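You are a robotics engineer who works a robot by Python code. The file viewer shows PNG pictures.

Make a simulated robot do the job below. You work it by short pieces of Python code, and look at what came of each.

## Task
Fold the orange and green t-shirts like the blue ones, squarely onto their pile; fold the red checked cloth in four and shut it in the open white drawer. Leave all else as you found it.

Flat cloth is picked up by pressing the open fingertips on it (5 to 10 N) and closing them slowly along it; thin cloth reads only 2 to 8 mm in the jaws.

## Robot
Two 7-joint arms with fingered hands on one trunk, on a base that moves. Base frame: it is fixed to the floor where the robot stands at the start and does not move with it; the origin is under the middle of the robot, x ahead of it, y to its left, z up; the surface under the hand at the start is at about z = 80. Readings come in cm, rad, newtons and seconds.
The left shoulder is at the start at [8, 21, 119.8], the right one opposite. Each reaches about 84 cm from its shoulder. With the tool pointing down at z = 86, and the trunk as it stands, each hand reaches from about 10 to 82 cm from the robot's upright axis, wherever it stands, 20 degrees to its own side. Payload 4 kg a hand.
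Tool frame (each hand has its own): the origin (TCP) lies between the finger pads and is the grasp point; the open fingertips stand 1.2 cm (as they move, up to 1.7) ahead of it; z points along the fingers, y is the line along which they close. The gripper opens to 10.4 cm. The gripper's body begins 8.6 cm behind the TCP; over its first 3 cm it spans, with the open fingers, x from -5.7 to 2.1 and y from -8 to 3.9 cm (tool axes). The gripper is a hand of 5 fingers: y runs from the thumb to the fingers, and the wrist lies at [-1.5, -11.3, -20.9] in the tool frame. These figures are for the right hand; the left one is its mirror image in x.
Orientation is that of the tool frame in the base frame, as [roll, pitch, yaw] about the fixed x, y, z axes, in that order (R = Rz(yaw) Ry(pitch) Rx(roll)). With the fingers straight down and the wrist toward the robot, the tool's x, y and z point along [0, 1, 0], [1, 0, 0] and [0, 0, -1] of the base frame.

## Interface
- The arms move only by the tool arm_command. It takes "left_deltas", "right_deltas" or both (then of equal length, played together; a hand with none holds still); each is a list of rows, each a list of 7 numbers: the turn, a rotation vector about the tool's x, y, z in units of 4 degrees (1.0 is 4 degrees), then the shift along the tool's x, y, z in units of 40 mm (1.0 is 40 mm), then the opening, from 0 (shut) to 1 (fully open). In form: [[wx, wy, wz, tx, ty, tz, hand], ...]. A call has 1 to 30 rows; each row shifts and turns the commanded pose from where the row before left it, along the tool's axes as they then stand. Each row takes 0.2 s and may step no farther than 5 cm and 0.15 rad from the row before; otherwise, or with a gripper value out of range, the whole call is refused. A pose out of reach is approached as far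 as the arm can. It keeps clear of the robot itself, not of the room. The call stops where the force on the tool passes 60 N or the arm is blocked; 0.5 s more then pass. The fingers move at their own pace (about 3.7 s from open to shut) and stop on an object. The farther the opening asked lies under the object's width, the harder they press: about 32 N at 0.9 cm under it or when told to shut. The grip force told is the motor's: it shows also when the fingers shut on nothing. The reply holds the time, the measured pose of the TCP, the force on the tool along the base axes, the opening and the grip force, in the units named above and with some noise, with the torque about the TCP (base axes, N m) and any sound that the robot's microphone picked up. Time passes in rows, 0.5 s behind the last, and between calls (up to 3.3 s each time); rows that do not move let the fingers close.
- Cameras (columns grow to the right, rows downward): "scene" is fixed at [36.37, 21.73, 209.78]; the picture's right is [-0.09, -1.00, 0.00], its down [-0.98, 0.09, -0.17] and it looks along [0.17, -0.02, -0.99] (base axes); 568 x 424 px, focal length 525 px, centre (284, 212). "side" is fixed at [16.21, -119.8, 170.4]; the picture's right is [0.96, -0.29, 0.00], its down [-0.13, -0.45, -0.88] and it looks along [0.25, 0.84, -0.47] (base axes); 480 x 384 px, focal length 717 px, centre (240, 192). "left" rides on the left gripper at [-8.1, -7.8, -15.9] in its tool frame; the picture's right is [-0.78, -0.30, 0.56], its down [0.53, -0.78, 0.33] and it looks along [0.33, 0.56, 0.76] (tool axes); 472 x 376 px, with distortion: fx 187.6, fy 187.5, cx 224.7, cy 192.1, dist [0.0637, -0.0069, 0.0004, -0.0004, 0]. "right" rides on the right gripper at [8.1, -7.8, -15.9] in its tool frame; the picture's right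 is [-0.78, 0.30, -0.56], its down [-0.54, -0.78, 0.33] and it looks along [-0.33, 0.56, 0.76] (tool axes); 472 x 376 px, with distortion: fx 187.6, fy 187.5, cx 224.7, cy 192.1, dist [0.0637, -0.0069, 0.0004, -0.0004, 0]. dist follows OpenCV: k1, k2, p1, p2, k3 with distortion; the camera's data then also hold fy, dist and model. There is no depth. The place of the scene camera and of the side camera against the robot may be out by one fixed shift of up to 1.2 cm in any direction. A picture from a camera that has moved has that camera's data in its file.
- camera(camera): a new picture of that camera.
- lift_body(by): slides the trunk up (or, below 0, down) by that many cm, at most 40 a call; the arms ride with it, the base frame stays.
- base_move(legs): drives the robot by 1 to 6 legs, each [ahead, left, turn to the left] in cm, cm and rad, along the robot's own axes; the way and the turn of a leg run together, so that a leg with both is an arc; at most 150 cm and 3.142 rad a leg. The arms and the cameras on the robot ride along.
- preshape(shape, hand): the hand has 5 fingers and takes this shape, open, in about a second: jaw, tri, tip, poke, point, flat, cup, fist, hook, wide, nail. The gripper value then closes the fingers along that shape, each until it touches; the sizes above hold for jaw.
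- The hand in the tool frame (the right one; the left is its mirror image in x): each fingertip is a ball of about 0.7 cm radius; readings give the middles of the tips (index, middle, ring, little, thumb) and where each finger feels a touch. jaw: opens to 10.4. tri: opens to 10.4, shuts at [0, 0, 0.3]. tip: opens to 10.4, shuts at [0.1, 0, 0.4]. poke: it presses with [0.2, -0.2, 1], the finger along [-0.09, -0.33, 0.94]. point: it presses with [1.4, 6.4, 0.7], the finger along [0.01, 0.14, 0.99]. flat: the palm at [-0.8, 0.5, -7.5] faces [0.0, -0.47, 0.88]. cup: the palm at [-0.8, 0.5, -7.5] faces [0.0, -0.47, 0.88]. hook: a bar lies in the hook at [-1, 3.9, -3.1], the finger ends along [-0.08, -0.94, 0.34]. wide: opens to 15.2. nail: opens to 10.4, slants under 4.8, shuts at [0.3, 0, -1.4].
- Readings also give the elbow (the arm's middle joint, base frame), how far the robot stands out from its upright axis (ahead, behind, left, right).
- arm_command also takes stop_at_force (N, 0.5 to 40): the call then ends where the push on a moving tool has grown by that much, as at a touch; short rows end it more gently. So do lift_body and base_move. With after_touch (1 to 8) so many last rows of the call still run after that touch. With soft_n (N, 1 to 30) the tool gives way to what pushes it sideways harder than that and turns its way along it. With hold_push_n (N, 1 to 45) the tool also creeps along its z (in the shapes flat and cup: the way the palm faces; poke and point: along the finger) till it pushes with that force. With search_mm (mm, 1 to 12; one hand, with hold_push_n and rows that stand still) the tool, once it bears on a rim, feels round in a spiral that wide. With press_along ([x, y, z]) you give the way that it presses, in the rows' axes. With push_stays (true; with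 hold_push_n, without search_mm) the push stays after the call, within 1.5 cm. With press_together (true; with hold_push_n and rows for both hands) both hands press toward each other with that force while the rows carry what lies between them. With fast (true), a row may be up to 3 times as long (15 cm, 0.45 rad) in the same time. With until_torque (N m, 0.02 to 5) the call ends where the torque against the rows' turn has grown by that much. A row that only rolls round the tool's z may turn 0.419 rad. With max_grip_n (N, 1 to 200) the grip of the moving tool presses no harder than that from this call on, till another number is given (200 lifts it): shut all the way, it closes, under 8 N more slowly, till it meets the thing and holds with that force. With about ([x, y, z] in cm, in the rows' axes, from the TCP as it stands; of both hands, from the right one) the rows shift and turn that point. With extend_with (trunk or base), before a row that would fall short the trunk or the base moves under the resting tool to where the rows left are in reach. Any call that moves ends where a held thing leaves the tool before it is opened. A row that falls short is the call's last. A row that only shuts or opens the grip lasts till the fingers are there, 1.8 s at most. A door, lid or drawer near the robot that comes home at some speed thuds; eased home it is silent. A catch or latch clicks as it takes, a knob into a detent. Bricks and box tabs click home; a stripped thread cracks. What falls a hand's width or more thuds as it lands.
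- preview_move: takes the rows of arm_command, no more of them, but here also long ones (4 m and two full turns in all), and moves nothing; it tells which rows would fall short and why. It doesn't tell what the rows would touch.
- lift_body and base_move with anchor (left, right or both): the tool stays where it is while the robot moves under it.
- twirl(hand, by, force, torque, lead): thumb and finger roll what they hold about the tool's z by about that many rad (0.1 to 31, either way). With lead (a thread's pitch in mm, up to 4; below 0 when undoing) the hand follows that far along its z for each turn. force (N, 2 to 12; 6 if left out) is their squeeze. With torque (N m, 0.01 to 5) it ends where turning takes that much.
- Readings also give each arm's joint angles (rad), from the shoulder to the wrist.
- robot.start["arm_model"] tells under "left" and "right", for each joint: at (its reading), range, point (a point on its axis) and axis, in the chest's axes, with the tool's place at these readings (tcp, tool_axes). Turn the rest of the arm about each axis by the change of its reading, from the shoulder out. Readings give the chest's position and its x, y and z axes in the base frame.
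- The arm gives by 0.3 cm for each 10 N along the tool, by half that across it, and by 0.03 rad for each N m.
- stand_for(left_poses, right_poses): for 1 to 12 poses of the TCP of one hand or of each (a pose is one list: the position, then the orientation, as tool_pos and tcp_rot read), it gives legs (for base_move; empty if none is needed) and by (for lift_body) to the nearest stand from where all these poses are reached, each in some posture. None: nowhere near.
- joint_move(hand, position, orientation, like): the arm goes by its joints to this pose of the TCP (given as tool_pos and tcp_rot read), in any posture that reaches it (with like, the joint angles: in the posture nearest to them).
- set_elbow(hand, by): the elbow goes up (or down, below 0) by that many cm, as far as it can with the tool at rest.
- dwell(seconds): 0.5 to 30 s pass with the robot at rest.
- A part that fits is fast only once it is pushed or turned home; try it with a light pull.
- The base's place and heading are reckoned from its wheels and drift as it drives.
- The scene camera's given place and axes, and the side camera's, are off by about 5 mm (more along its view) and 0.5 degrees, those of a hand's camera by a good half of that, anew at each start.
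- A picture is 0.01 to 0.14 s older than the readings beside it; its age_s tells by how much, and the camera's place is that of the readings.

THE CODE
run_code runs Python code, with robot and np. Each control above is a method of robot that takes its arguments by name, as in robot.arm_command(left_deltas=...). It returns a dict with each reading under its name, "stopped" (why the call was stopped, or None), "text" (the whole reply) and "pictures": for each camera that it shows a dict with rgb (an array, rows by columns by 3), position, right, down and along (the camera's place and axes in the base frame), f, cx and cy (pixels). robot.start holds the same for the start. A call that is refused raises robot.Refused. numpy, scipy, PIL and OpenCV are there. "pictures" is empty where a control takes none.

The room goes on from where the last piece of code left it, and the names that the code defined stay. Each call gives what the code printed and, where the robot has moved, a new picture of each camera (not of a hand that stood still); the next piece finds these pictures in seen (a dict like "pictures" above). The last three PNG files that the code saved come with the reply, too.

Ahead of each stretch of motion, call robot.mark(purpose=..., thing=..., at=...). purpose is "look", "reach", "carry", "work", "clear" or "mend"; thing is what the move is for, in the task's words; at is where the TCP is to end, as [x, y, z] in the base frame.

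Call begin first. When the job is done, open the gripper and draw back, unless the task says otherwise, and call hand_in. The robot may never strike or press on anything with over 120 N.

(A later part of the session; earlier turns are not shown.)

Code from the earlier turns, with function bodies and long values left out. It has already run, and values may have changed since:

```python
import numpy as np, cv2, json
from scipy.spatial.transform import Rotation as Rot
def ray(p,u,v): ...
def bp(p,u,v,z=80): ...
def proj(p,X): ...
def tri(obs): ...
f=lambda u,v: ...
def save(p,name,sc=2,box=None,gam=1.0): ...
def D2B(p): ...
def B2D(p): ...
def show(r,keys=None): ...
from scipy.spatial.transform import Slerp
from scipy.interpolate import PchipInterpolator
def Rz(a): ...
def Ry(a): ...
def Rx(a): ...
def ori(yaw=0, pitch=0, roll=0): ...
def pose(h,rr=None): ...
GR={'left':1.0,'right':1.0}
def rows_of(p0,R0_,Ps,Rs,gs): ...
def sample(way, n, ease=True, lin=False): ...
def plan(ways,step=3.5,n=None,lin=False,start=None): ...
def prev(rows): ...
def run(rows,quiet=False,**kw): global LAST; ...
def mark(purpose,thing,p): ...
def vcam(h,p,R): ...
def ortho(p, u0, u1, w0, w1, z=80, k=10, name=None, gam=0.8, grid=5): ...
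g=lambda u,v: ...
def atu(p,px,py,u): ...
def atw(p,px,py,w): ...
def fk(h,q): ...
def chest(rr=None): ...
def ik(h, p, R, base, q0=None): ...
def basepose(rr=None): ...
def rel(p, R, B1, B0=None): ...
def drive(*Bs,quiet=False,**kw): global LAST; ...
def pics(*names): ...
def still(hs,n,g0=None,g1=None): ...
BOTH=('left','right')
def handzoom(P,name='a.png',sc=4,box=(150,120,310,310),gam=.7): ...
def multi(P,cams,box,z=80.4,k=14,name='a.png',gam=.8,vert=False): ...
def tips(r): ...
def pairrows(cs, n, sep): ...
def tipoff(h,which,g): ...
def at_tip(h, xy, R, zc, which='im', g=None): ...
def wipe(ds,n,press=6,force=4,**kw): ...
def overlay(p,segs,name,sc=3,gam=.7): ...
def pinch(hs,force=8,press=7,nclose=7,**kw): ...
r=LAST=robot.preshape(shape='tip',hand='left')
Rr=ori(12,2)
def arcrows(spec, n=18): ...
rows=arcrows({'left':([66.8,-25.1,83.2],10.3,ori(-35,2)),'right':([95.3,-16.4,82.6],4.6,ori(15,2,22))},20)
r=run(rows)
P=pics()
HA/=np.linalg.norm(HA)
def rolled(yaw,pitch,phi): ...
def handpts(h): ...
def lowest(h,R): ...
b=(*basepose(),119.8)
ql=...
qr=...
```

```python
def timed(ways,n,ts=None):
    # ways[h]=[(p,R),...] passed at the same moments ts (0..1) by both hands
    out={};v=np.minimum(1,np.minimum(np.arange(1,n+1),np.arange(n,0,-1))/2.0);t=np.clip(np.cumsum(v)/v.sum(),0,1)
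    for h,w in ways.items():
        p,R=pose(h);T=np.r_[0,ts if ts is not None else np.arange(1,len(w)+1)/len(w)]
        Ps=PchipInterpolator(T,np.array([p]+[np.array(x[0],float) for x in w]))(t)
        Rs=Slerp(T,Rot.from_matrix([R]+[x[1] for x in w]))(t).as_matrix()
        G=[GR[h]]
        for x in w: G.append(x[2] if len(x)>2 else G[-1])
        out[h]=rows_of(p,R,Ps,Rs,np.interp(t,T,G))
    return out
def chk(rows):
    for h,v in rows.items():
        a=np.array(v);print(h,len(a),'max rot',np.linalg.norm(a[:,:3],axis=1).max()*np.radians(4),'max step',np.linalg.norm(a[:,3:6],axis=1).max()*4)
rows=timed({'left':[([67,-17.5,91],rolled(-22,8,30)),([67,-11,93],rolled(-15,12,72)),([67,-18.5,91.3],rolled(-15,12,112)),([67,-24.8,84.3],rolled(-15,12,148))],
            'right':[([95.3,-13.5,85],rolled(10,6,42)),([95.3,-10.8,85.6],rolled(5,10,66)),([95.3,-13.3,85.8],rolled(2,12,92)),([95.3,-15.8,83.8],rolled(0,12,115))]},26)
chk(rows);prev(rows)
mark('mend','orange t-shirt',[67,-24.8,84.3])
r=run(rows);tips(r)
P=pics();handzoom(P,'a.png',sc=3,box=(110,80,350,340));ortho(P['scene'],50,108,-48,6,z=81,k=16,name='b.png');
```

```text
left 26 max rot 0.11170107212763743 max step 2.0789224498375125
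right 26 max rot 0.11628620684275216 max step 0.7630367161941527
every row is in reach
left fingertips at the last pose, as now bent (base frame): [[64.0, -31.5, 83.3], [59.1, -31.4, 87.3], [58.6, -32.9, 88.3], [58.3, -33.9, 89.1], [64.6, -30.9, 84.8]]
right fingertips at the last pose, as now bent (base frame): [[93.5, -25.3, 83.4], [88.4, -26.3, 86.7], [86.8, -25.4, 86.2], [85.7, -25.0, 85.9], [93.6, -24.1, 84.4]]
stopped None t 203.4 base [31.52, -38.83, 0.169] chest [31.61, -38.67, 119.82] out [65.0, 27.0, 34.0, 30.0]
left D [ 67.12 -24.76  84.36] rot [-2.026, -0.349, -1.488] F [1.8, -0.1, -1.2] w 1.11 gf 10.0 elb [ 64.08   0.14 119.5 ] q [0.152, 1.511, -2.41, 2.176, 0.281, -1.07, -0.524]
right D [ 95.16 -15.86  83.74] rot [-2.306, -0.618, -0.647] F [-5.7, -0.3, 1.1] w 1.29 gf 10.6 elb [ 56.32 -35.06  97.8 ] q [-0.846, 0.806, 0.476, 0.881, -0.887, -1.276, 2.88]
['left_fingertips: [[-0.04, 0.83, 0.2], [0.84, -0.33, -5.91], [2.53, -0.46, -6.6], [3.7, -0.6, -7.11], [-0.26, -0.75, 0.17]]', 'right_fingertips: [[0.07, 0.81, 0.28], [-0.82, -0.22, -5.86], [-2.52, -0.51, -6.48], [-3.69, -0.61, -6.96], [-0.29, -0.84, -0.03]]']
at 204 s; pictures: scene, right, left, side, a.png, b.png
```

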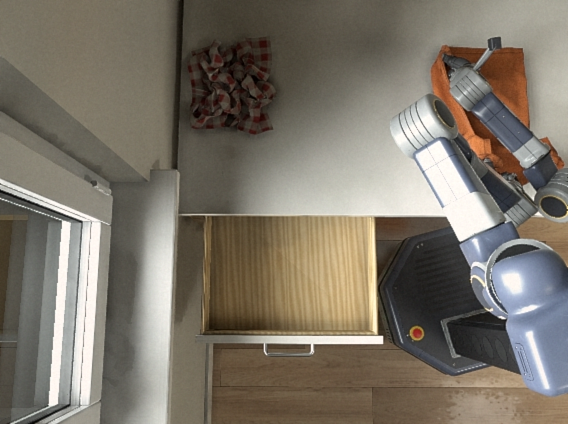

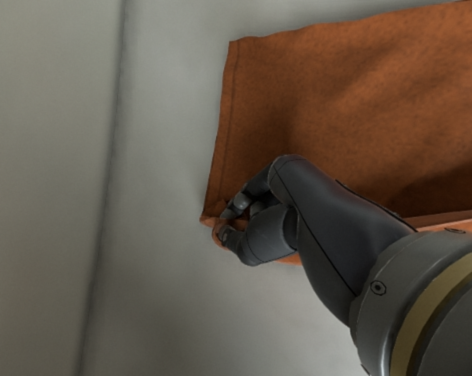

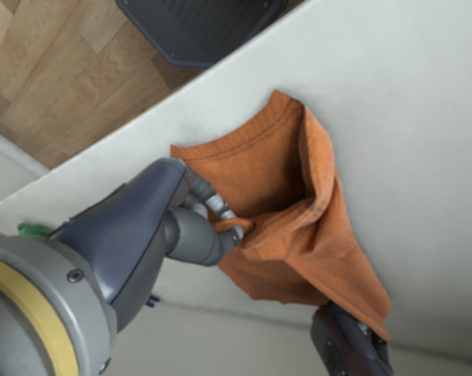

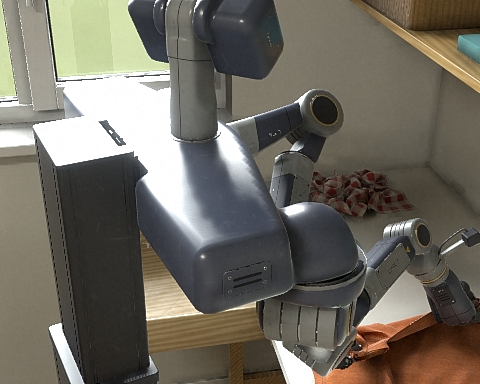

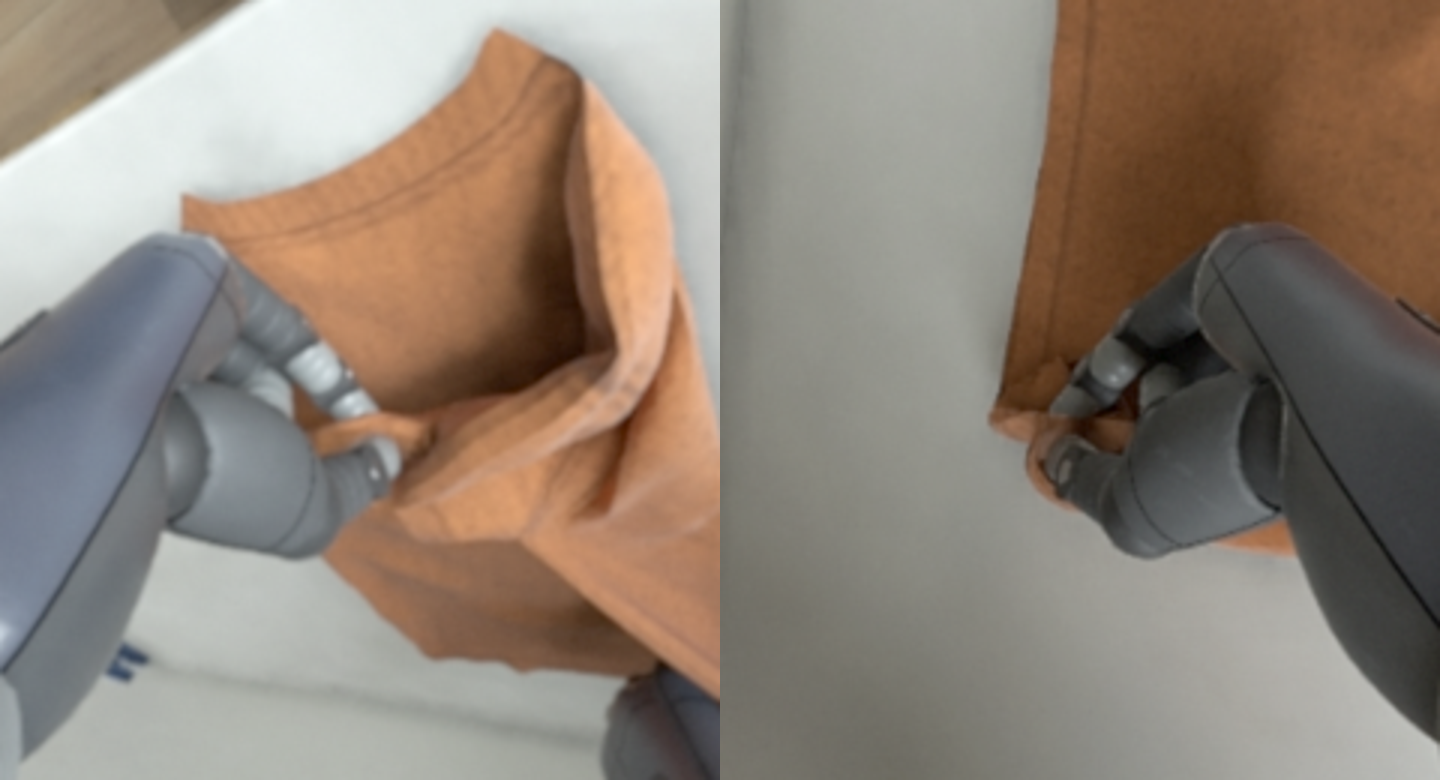

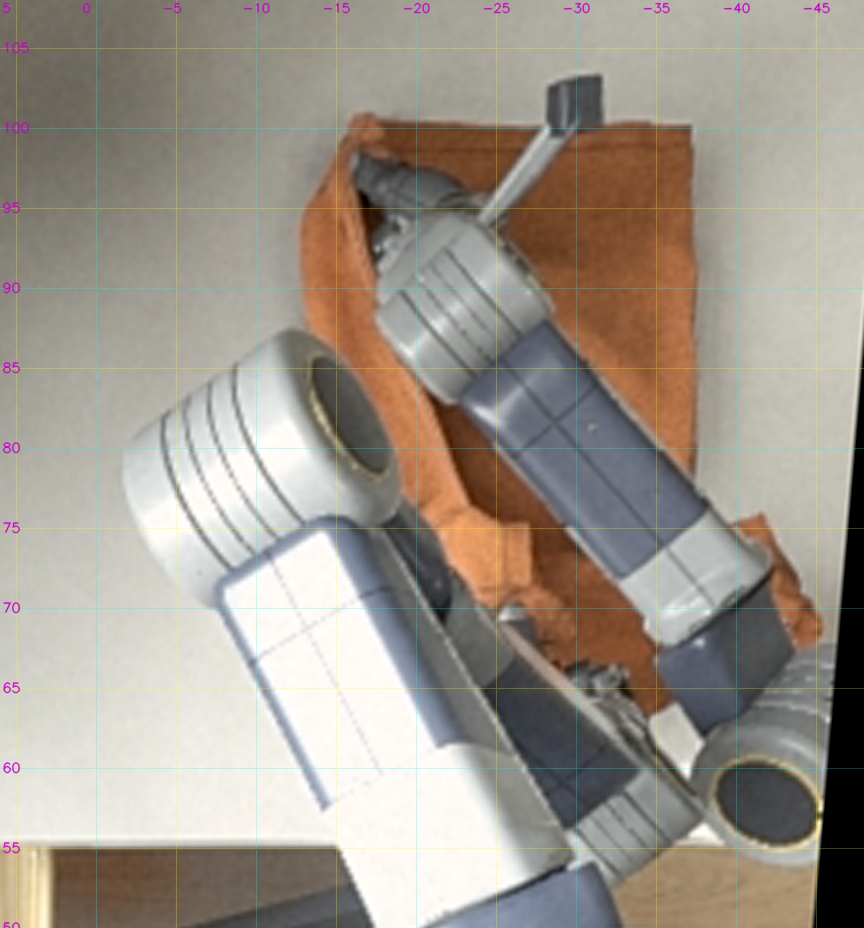

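```python
ortho(P['left'],52,104,-40,-4,z=81,k=16,name='c.png')
pl,Rl=pose('left');pr,Rr=pose('right')
mark('clear','orange t-shirt',[90,-38,92])
r=run(timed({'left':[(pl+[.3,-.3,-.6],Rl,0)],'right':[(pr+[-.8,0,-.3],Rr,0)]},3),quiet=True)
r=run(still(BOTH,2,0,.22),quiet=True)
pl,Rl=pose('left');pr,Rr=pose('right')
rows=timed({'left':[(pl+[-3.5,-1.5,2],Rl,.25),([64,-27,92],rolled(-35,10,80),.3),([66,-29,94],ori(-55,0),.4)],
            'right':[(pr+[-1,-3,2.5],rolled(0,12,110),.25),([93,-28,91],rolled(15,6,55),.3),([91,-38,91],ori(25,2),.4)]},24,ts=[.17,.58,1])
chk(rows);prev(rows);r=run(rows)
P=pics();ortho(P['scene'],50,108,-48,6,z=81,k=16,name='b.png');multi(P,['left','right'],(52,106,-52,-6),z=81,k=15,name='a.png')
```

```text
left 24 max rot 0.1168047534472482 max step 1.3981567575204805
right 24 max rot 0.12543346684547796 max step 1.2024160995330113
every row is in reach
left fingertips at the last pose, as now bent (base frame): [[63.8, -36.9, 93.6], [63.5, -34.5, 98.7], [64.7, -33.5, 99.5], [65.7, -32.8, 100.2], [62.0, -33.6, 93.7]]
right fingertips at the last pose, as now bent (base frame): [[88.6, -45.8, 90.7], [86.6, -47.4, 95.9], [86.9, -49.1, 96.6], [87.1, -50.1, 97.3], [85.1, -47.1, 90.7]]
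stopped None t 211.9 base [31.52, -38.83, 0.169] chest [31.61, -38.72, 119.77] out [58.0, 27.0, 46.0, 29.0]
left D [ 66.01 -29.08  94.01] rot [3.14, 0.0, 0.518] F [-1.3, -0.3, -0.4] w 4.17 gf 0.0 elb [ 54.17  10.24 111.8 ] q [0.611, 1.295, -1.653, 2.171, 1.063, -1.051, 0.389]
right D [ 91.02 -37.96  91.09] rot [3.107, 0.005, 1.911] F [0.5, -0.8, 0.8] w 4.09 gf 0.1 elb [ 57.81 -47.38  92.1 ] q [-0.267, 0.461, 0.312, 1.784, 0.007, -1.553, -0.236]
at 212 s; pictures: scene, right, left, side, c.png, b.png, a.png
```

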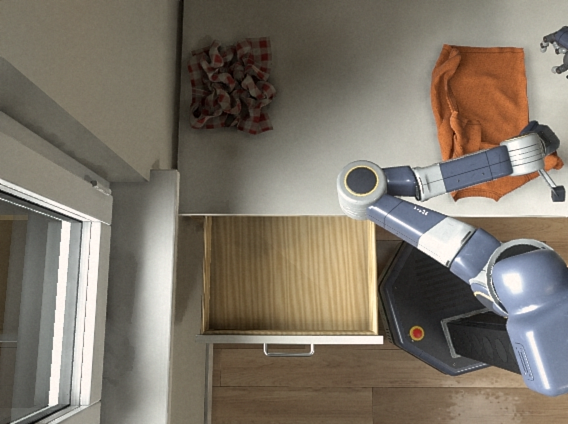

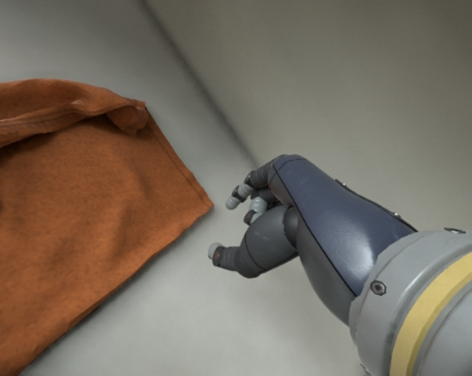

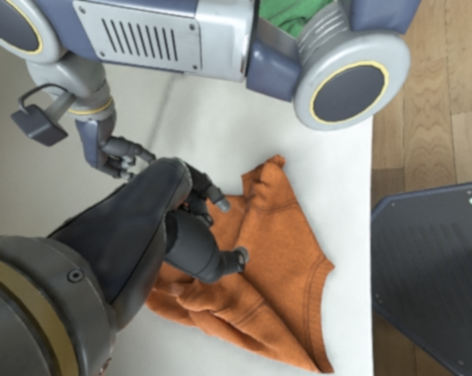

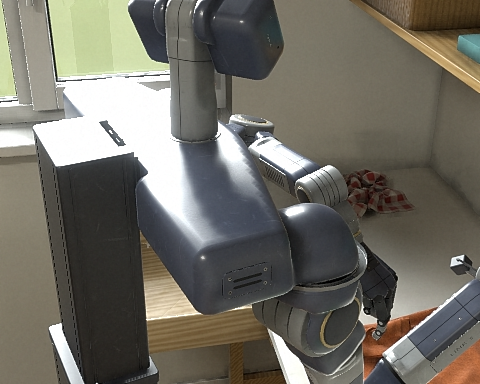

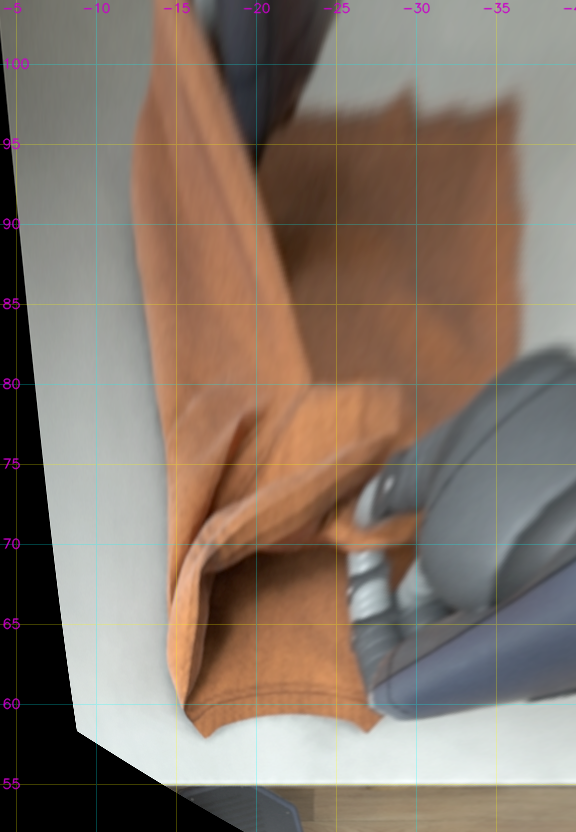

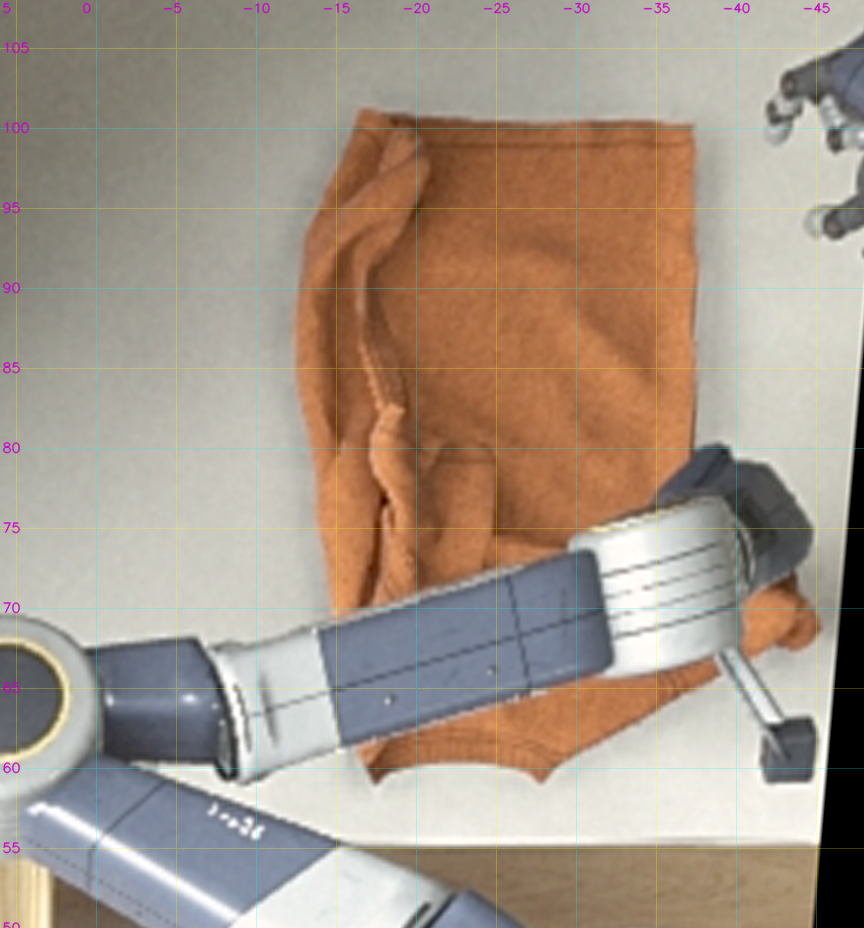

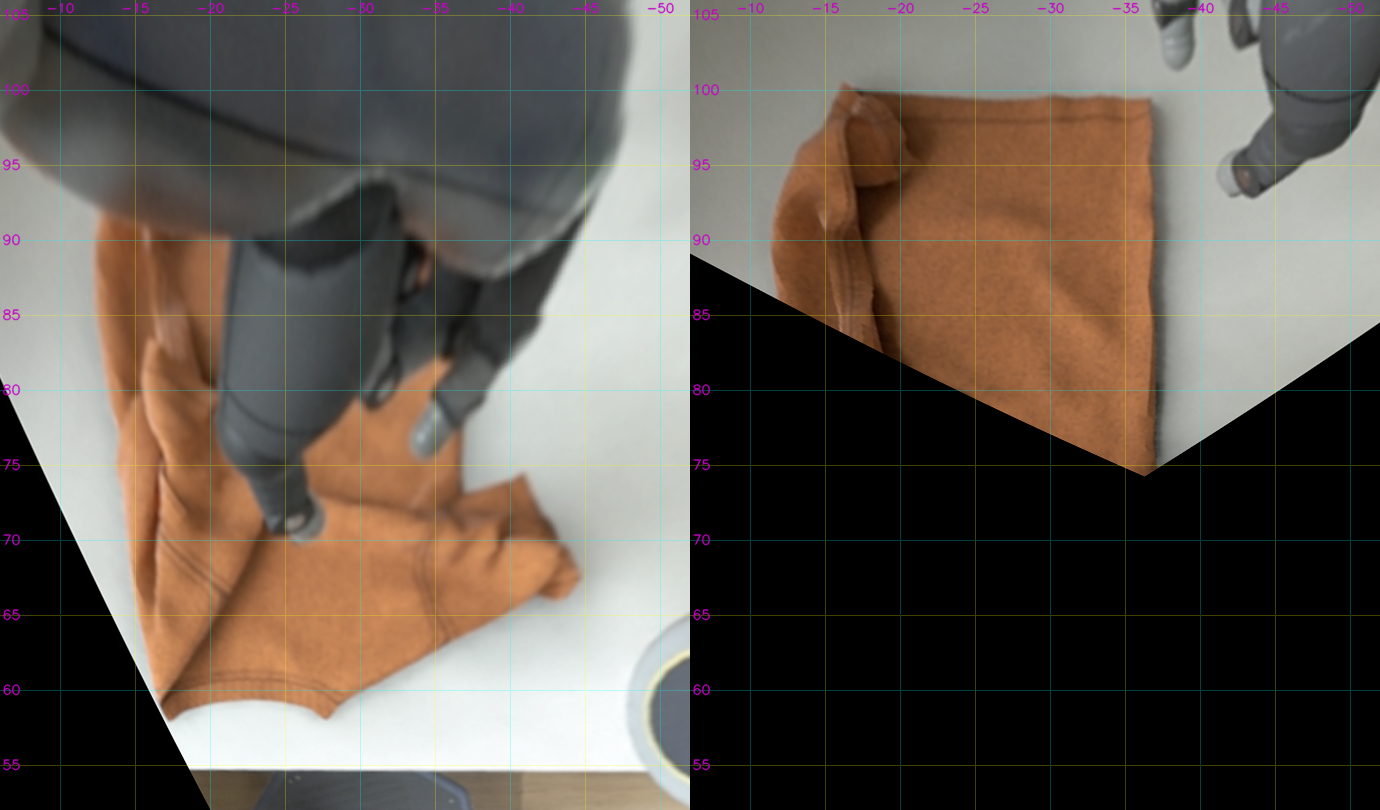

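```python
P11=P
save(P['right'],'a.png',7,(0,60,190,180),gam=.6)
save(P['left'],'b.png',6,(140,140,345,376),gam=.8)
save(P['scene'],'c.png',9,(420,35,520,170),gam=.8)
```

```text
at 212 s; pictures: a.png, b.png, c.png
```

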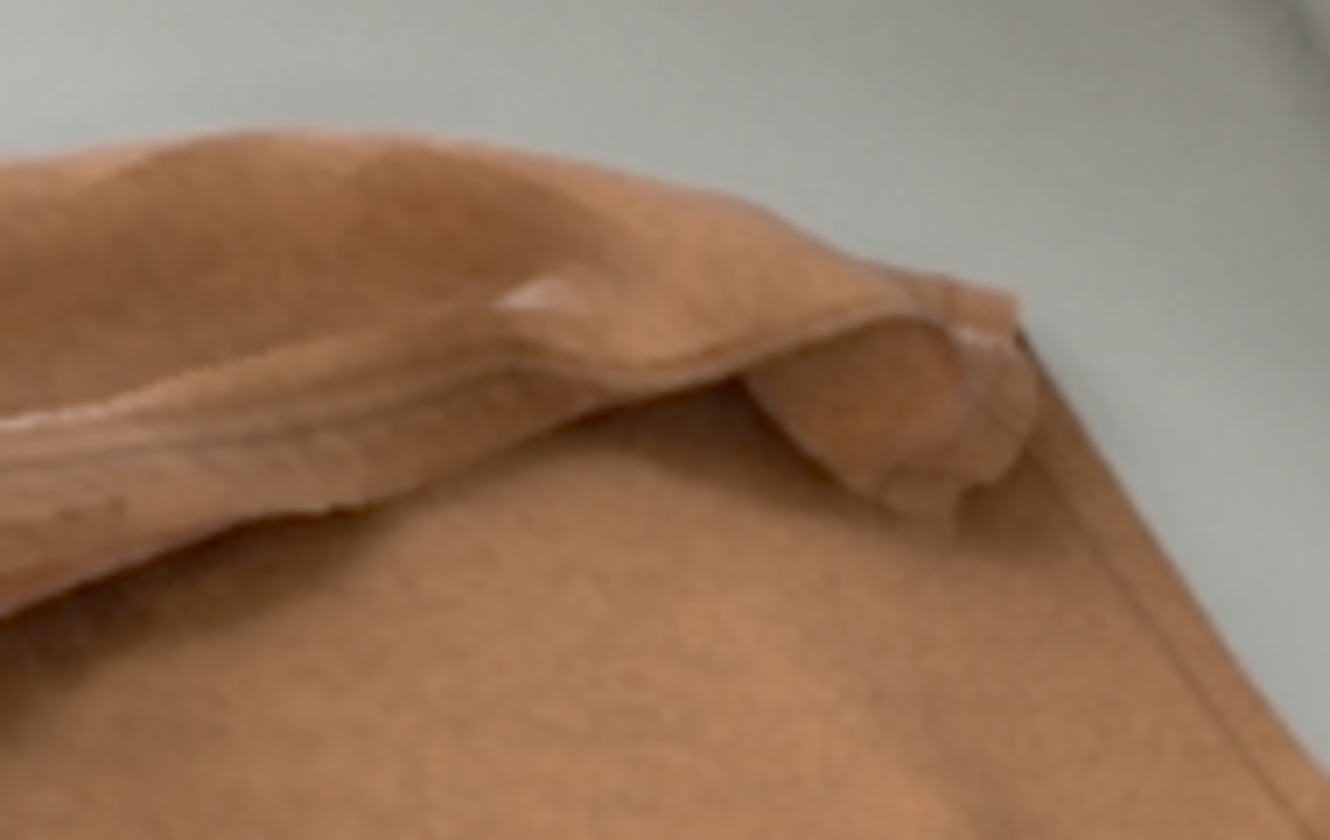

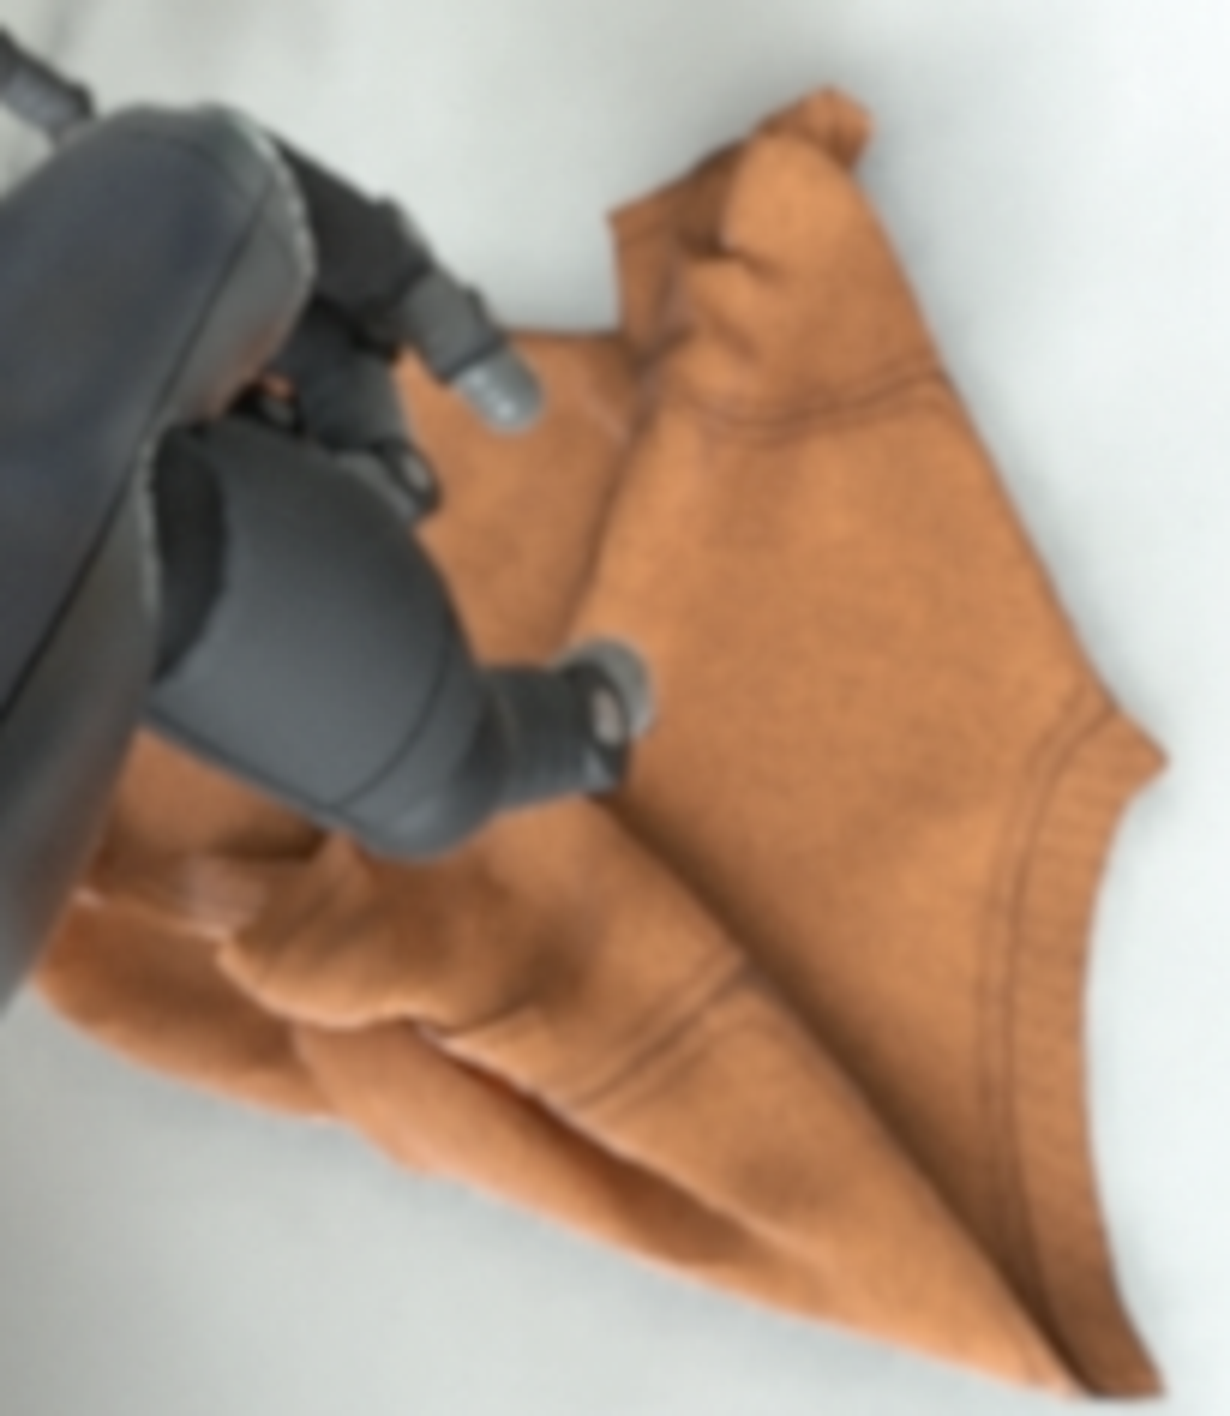

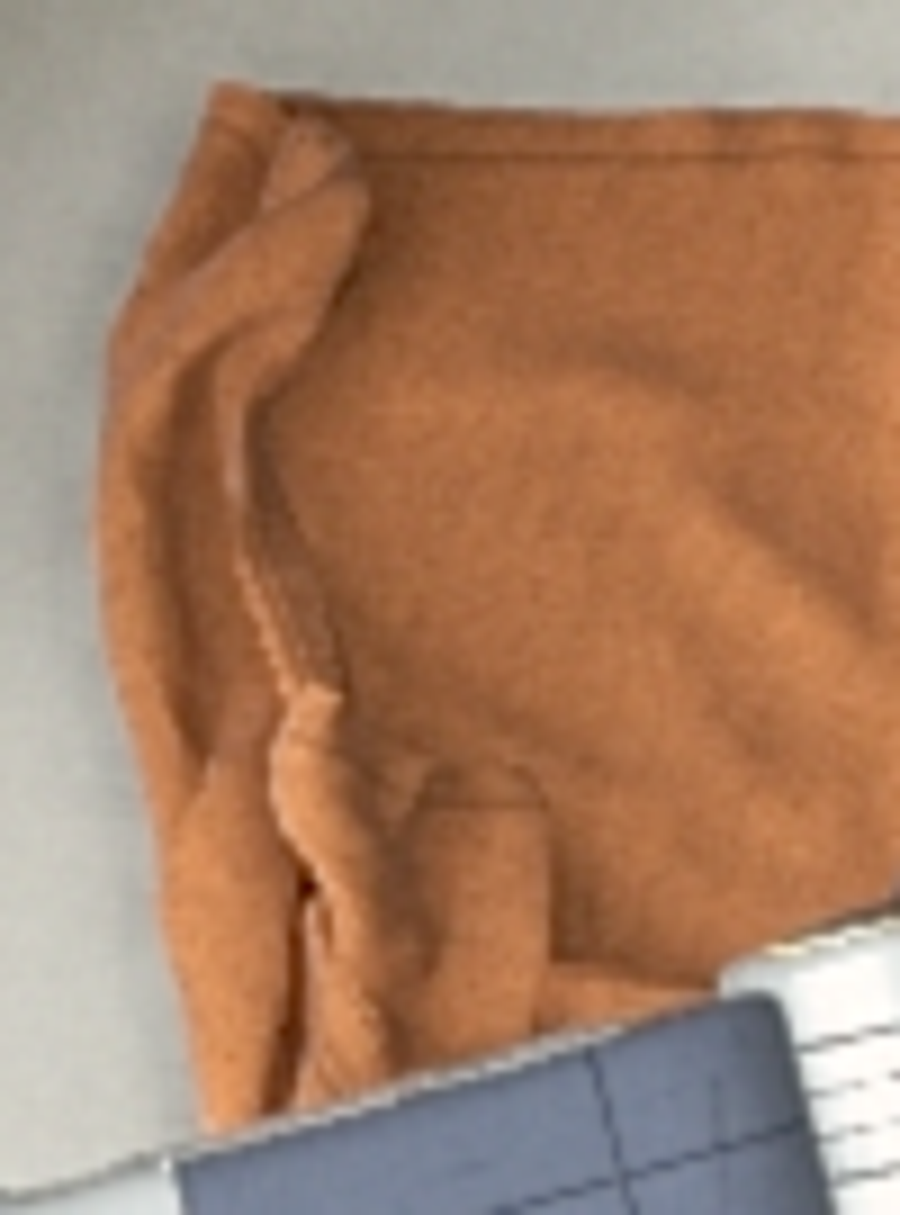

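```python
rows=plan({'left':[([73,-24,90],ori(-70,0),.5)],'right':[([93.5,-21.5,91.5],ori(68,0),.4)]},step=2.6);prev(rows)
mark('mend','orange t-shirt',[96,-19,84])
r=run(rows)
P=pics();P12=P
multi(P,['left','right'],(60,106,-36,-6),z=81,k=20,name='a.png');save(P['right'],'b.png',6,(90,120,290,300),gam=.6);save(P['left'],'c.png',6,(160,130,340,330),gam=.7)
```

```text
every row is in reach
left fingertips at the last pose, as now bent (base frame): [[71.0, -33.6, 89.5], [71.1, -30.3, 94.7], [72.6, -29.7, 95.5], [73.6, -29.3, 96.2], [69.7, -28.2, 89.7]]
right fingertips at the last pose, as now bent (base frame): [[92.2, -27.9, 91.1], [91.5, -31.0, 96.3], [92.8, -32.1, 97.0], [93.8, -32.7, 97.7], [89.7, -32.8, 91.2]]
stopped None t 214.4 base [31.52, -38.83, 0.169] chest [31.67, -38.65, 119.75] out [67.0, 27.0, 47.0, 29.0]
left D [ 72.98 -23.99  89.98] rot [-3.138, 0.0, 0.25] F [-0.8, -2.3, -0.3] w 5.08 gf 0.2 elb [ 52.56  11.29 111.7 ] q [0.675, 1.292, -1.679, 1.796, 1.529, -0.934, -0.438]
right D [ 93.4  -21.31  91.44] rot [3.14, 0.0, 2.665] F [0.5, 0.9, 0.0] w 4.09 gf 0.3 elb [ 65.53 -42.01  98.3 ] q [-0.312, 0.84, 0.199, 1.173, 0.293, -1.524, -0.726]
at 214 s; pictures: scene, right, left, side, a.png, b.png, c.png
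```

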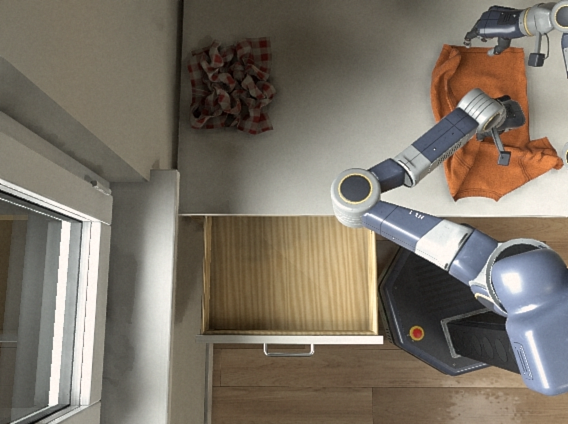

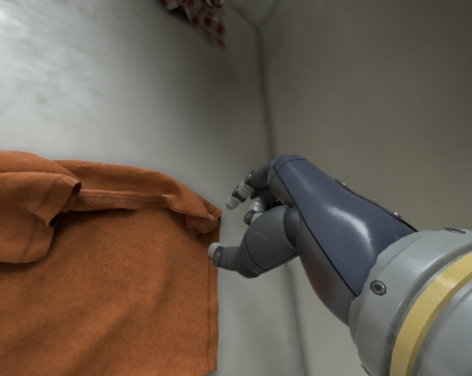

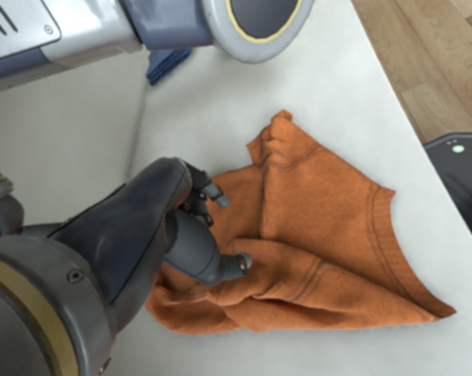

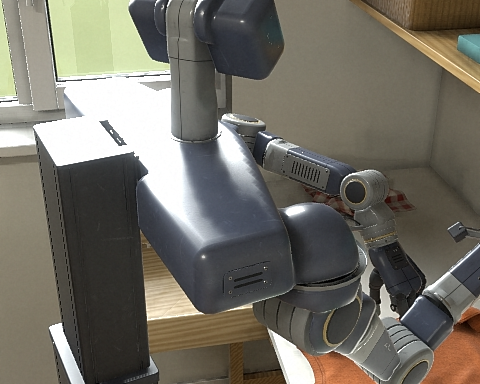

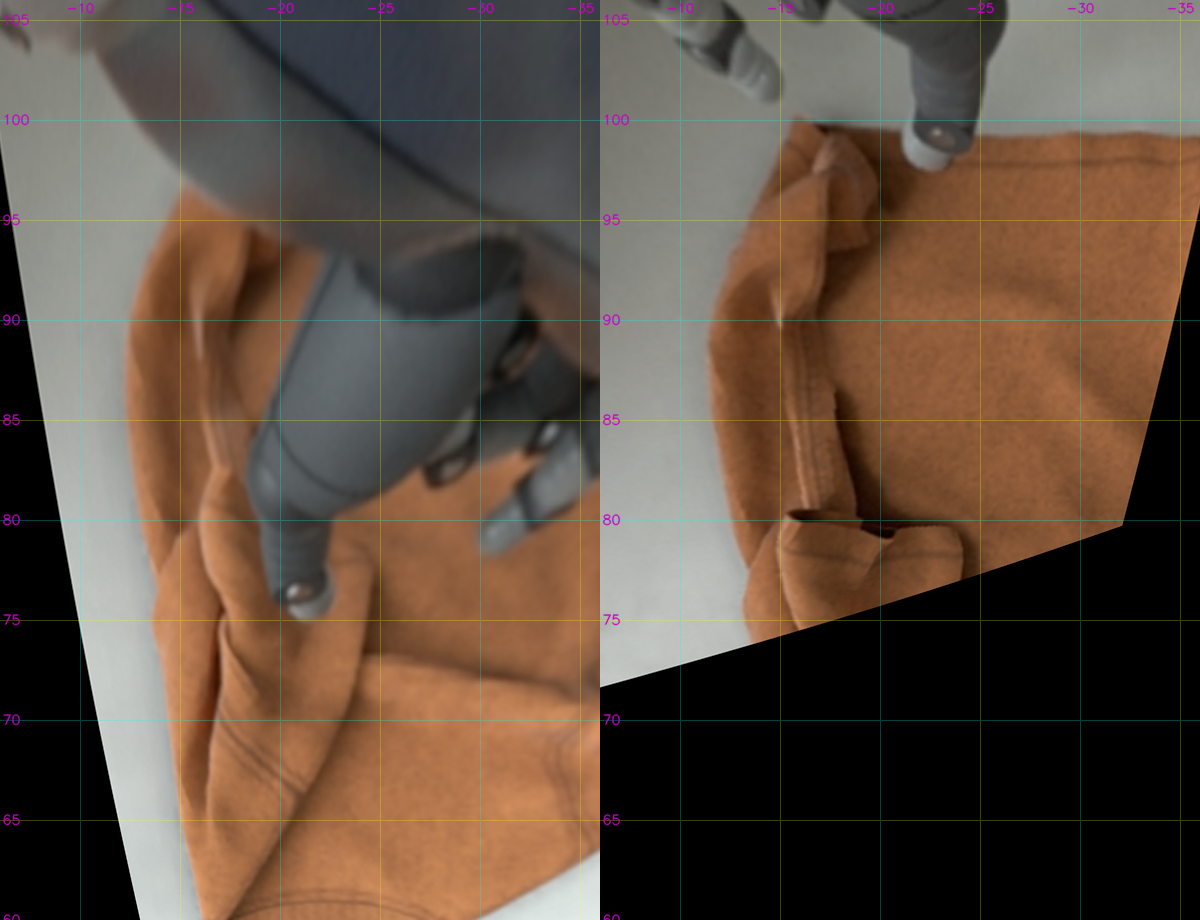

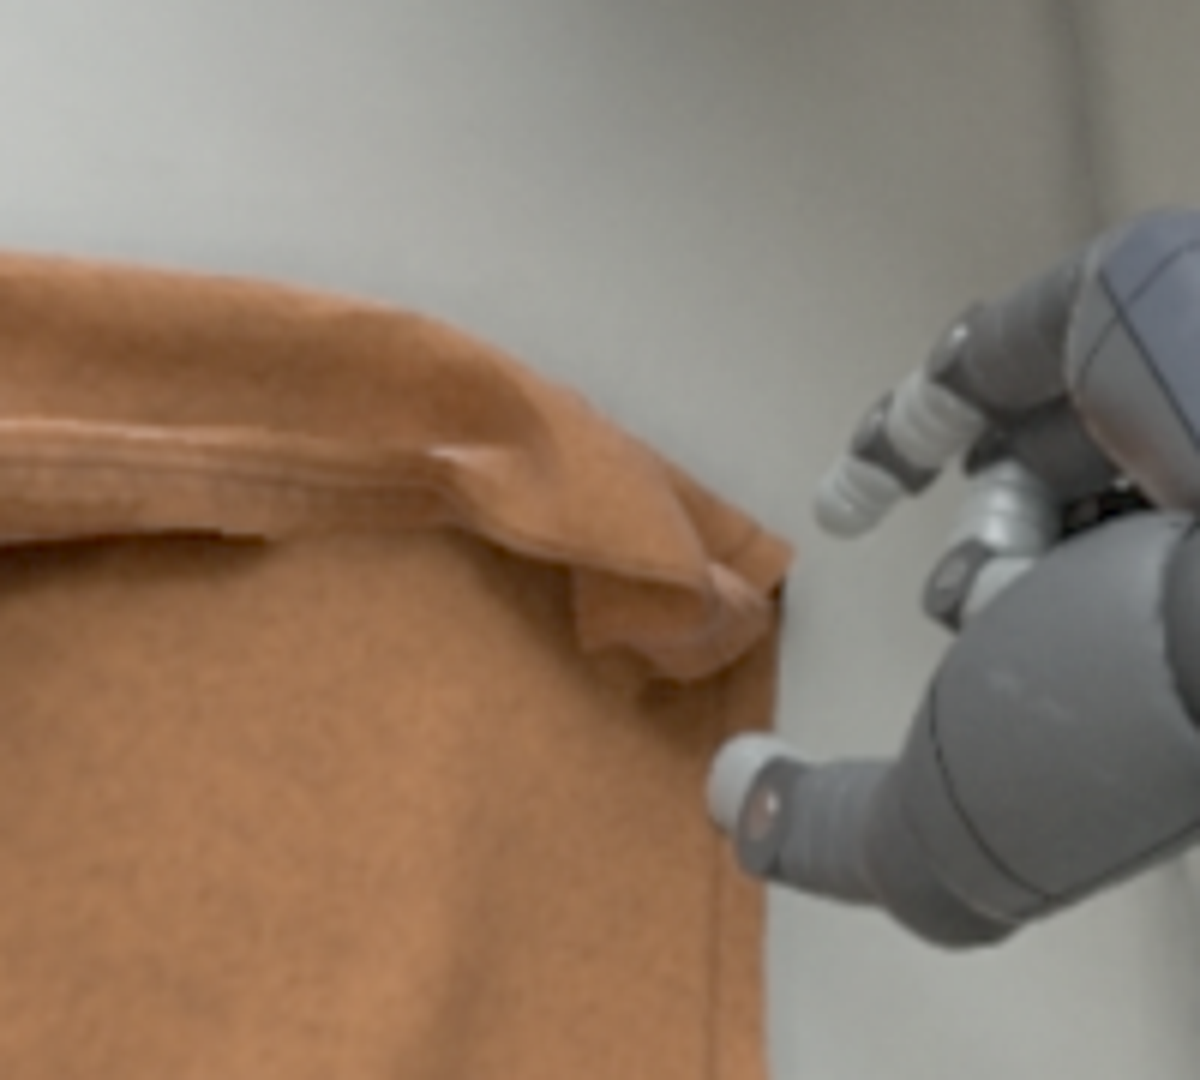

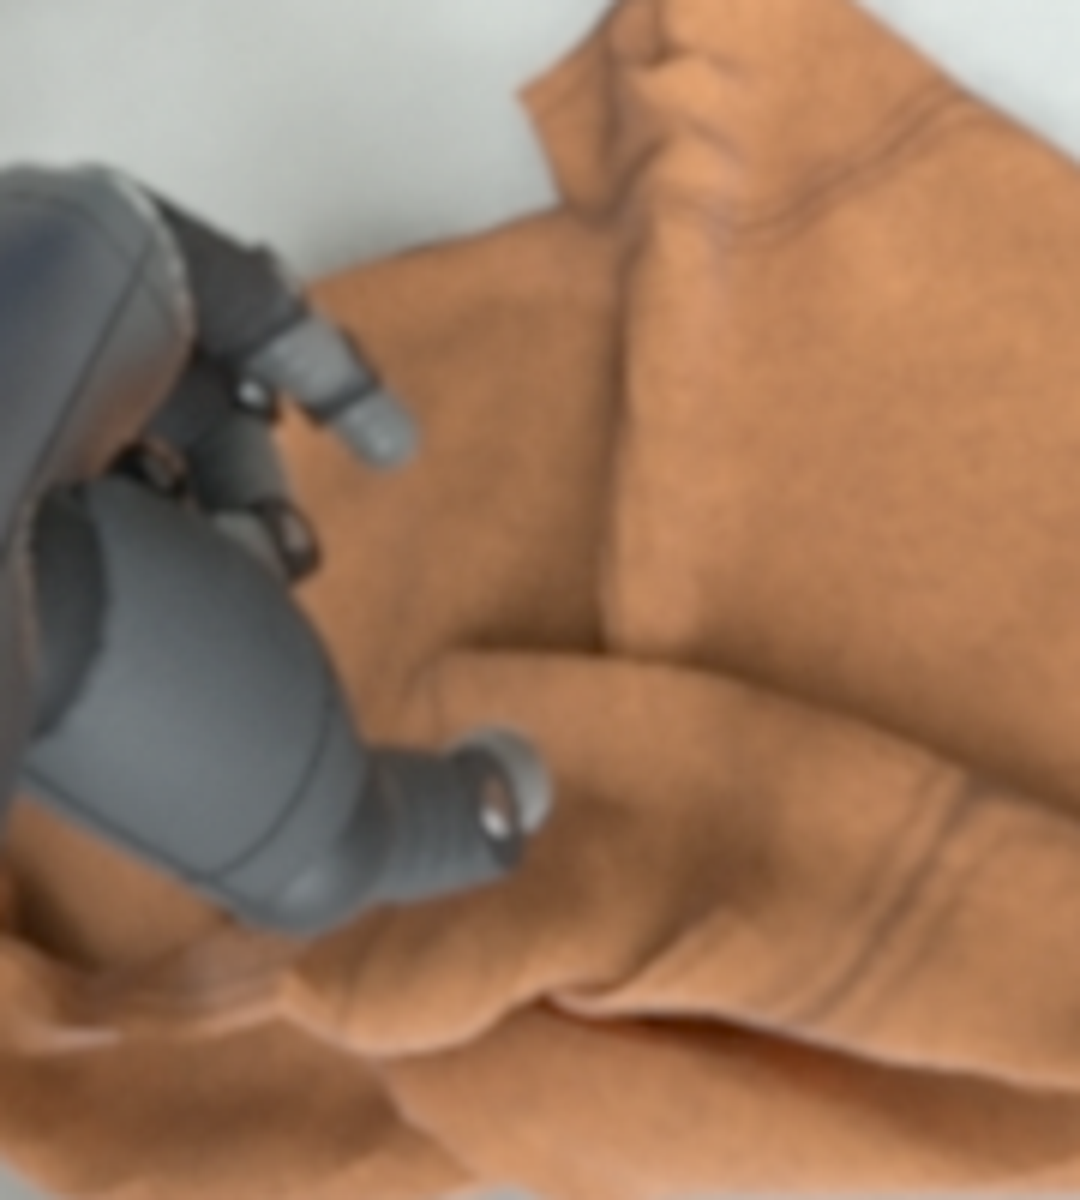

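```python
for a,b,c in[((90+705/6,120+590/6),(925/7,60+320/7),(420+368/9,35+195/9)),((90+690/6,120+680/6),(905/7,60+500/7),None),((90+545/6,120+555/6),(650/7,60+385/7),(420+310/9,35+345/9))]:
    X,e=tri([(P12['right'],*a),(P11['right'],*b)]);print(B2D(X),e)
    if c: X,e=tri([(P12['right'],*a),(P11['right'],*b),(P11['scene'],*c)]);print('  3',B2D(X),e)
X,e=tri([(P12['right'],45,259),(P12['left'],160+440/6,130+652/6)]);print('T',B2D(X),e)
```

```text
[ 96.05 -18.33  83.57] [array([0.7, 0.3]), array([-0.9,  0.1])]
  3 [ 95.14 -19.2   85.3 ] [array([1. , 2.8]), array([-0.4, -2.4]), array([-0.8,  1.1])]
[ 96.63 -19.64  79.72] [array([-5.5, -0.8]), array([ 5.7, -2. ])]
[ 92.26 -17.25  81.28] [array([-2.5, -0.8]), array([ 3.4, -0.3])]
  3 [ 91.64 -18.15  83.13] [array([-2.4,  1.3]), array([ 4., -3.]), array([-0.5,  1.1])]
T [ 79.23 -24.37  78.84] [array([-6.2,  7.1]), array([-1.2,  4.4])]
at 214 s; pictures: none, as the robot has not moved
```

```python
rows=plan({'left':[([77,-22.7,85.5],ori(-80,0),.4),([77.2,-22.6,81.75],ori(-82,0),.4)],'right':[([94.1,-18.4,87],ori(75,0),.36),([94.1,-18.2,83.2],ori(75,0),.36)]},step=1.6);prev(rows)
r=run(rows)
A=pics('left','right');handzoom(A,'a.png')
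```

```text
every row is in reach
left fingertips at the last pose, as now bent (base frame): [[74.8, -33.2, 81.3], [75.6, -29.5, 86.4], [77.1, -29.1, 87.2], [78.2, -29.0, 87.9], [74.5, -26.7, 81.4]]
right fingertips at the last pose, as now bent (base frame): [[92.9, -24.8, 82.9], [92.6, -27.9, 88.1], [94.1, -28.8, 88.8], [95.0, -29.3, 89.5], [91.0, -29.9, 83.0]]
stopped None t 216.8 base [31.52, -38.83, 0.169] chest [31.69, -38.66, 119.76] out [68.0, 27.0, 44.0, 29.0]
left D [ 77.23 -22.62  81.72] rot [3.138, 0.005, 0.047] F [-1.2, -0.5, -0.7] w 4.34 gf 0.0 elb [ 54.19   7.93 106.9 ] q [0.559, 1.122, -1.676, 1.401, 1.679, -0.986, -0.993]
right D [ 94.16 -18.36  83.26] rot [-3.136, -0.004, 2.784] F [0.8, 0.7, -1.1] w 3.68 gf 0.0 elb [ 65.62 -41.9   98.4 ] q [-0.314, 0.846, 0.185, 0.871, 0.358, -1.293, -0.909]
at 217 s; pictures: scene, right, left, side, a.png
```

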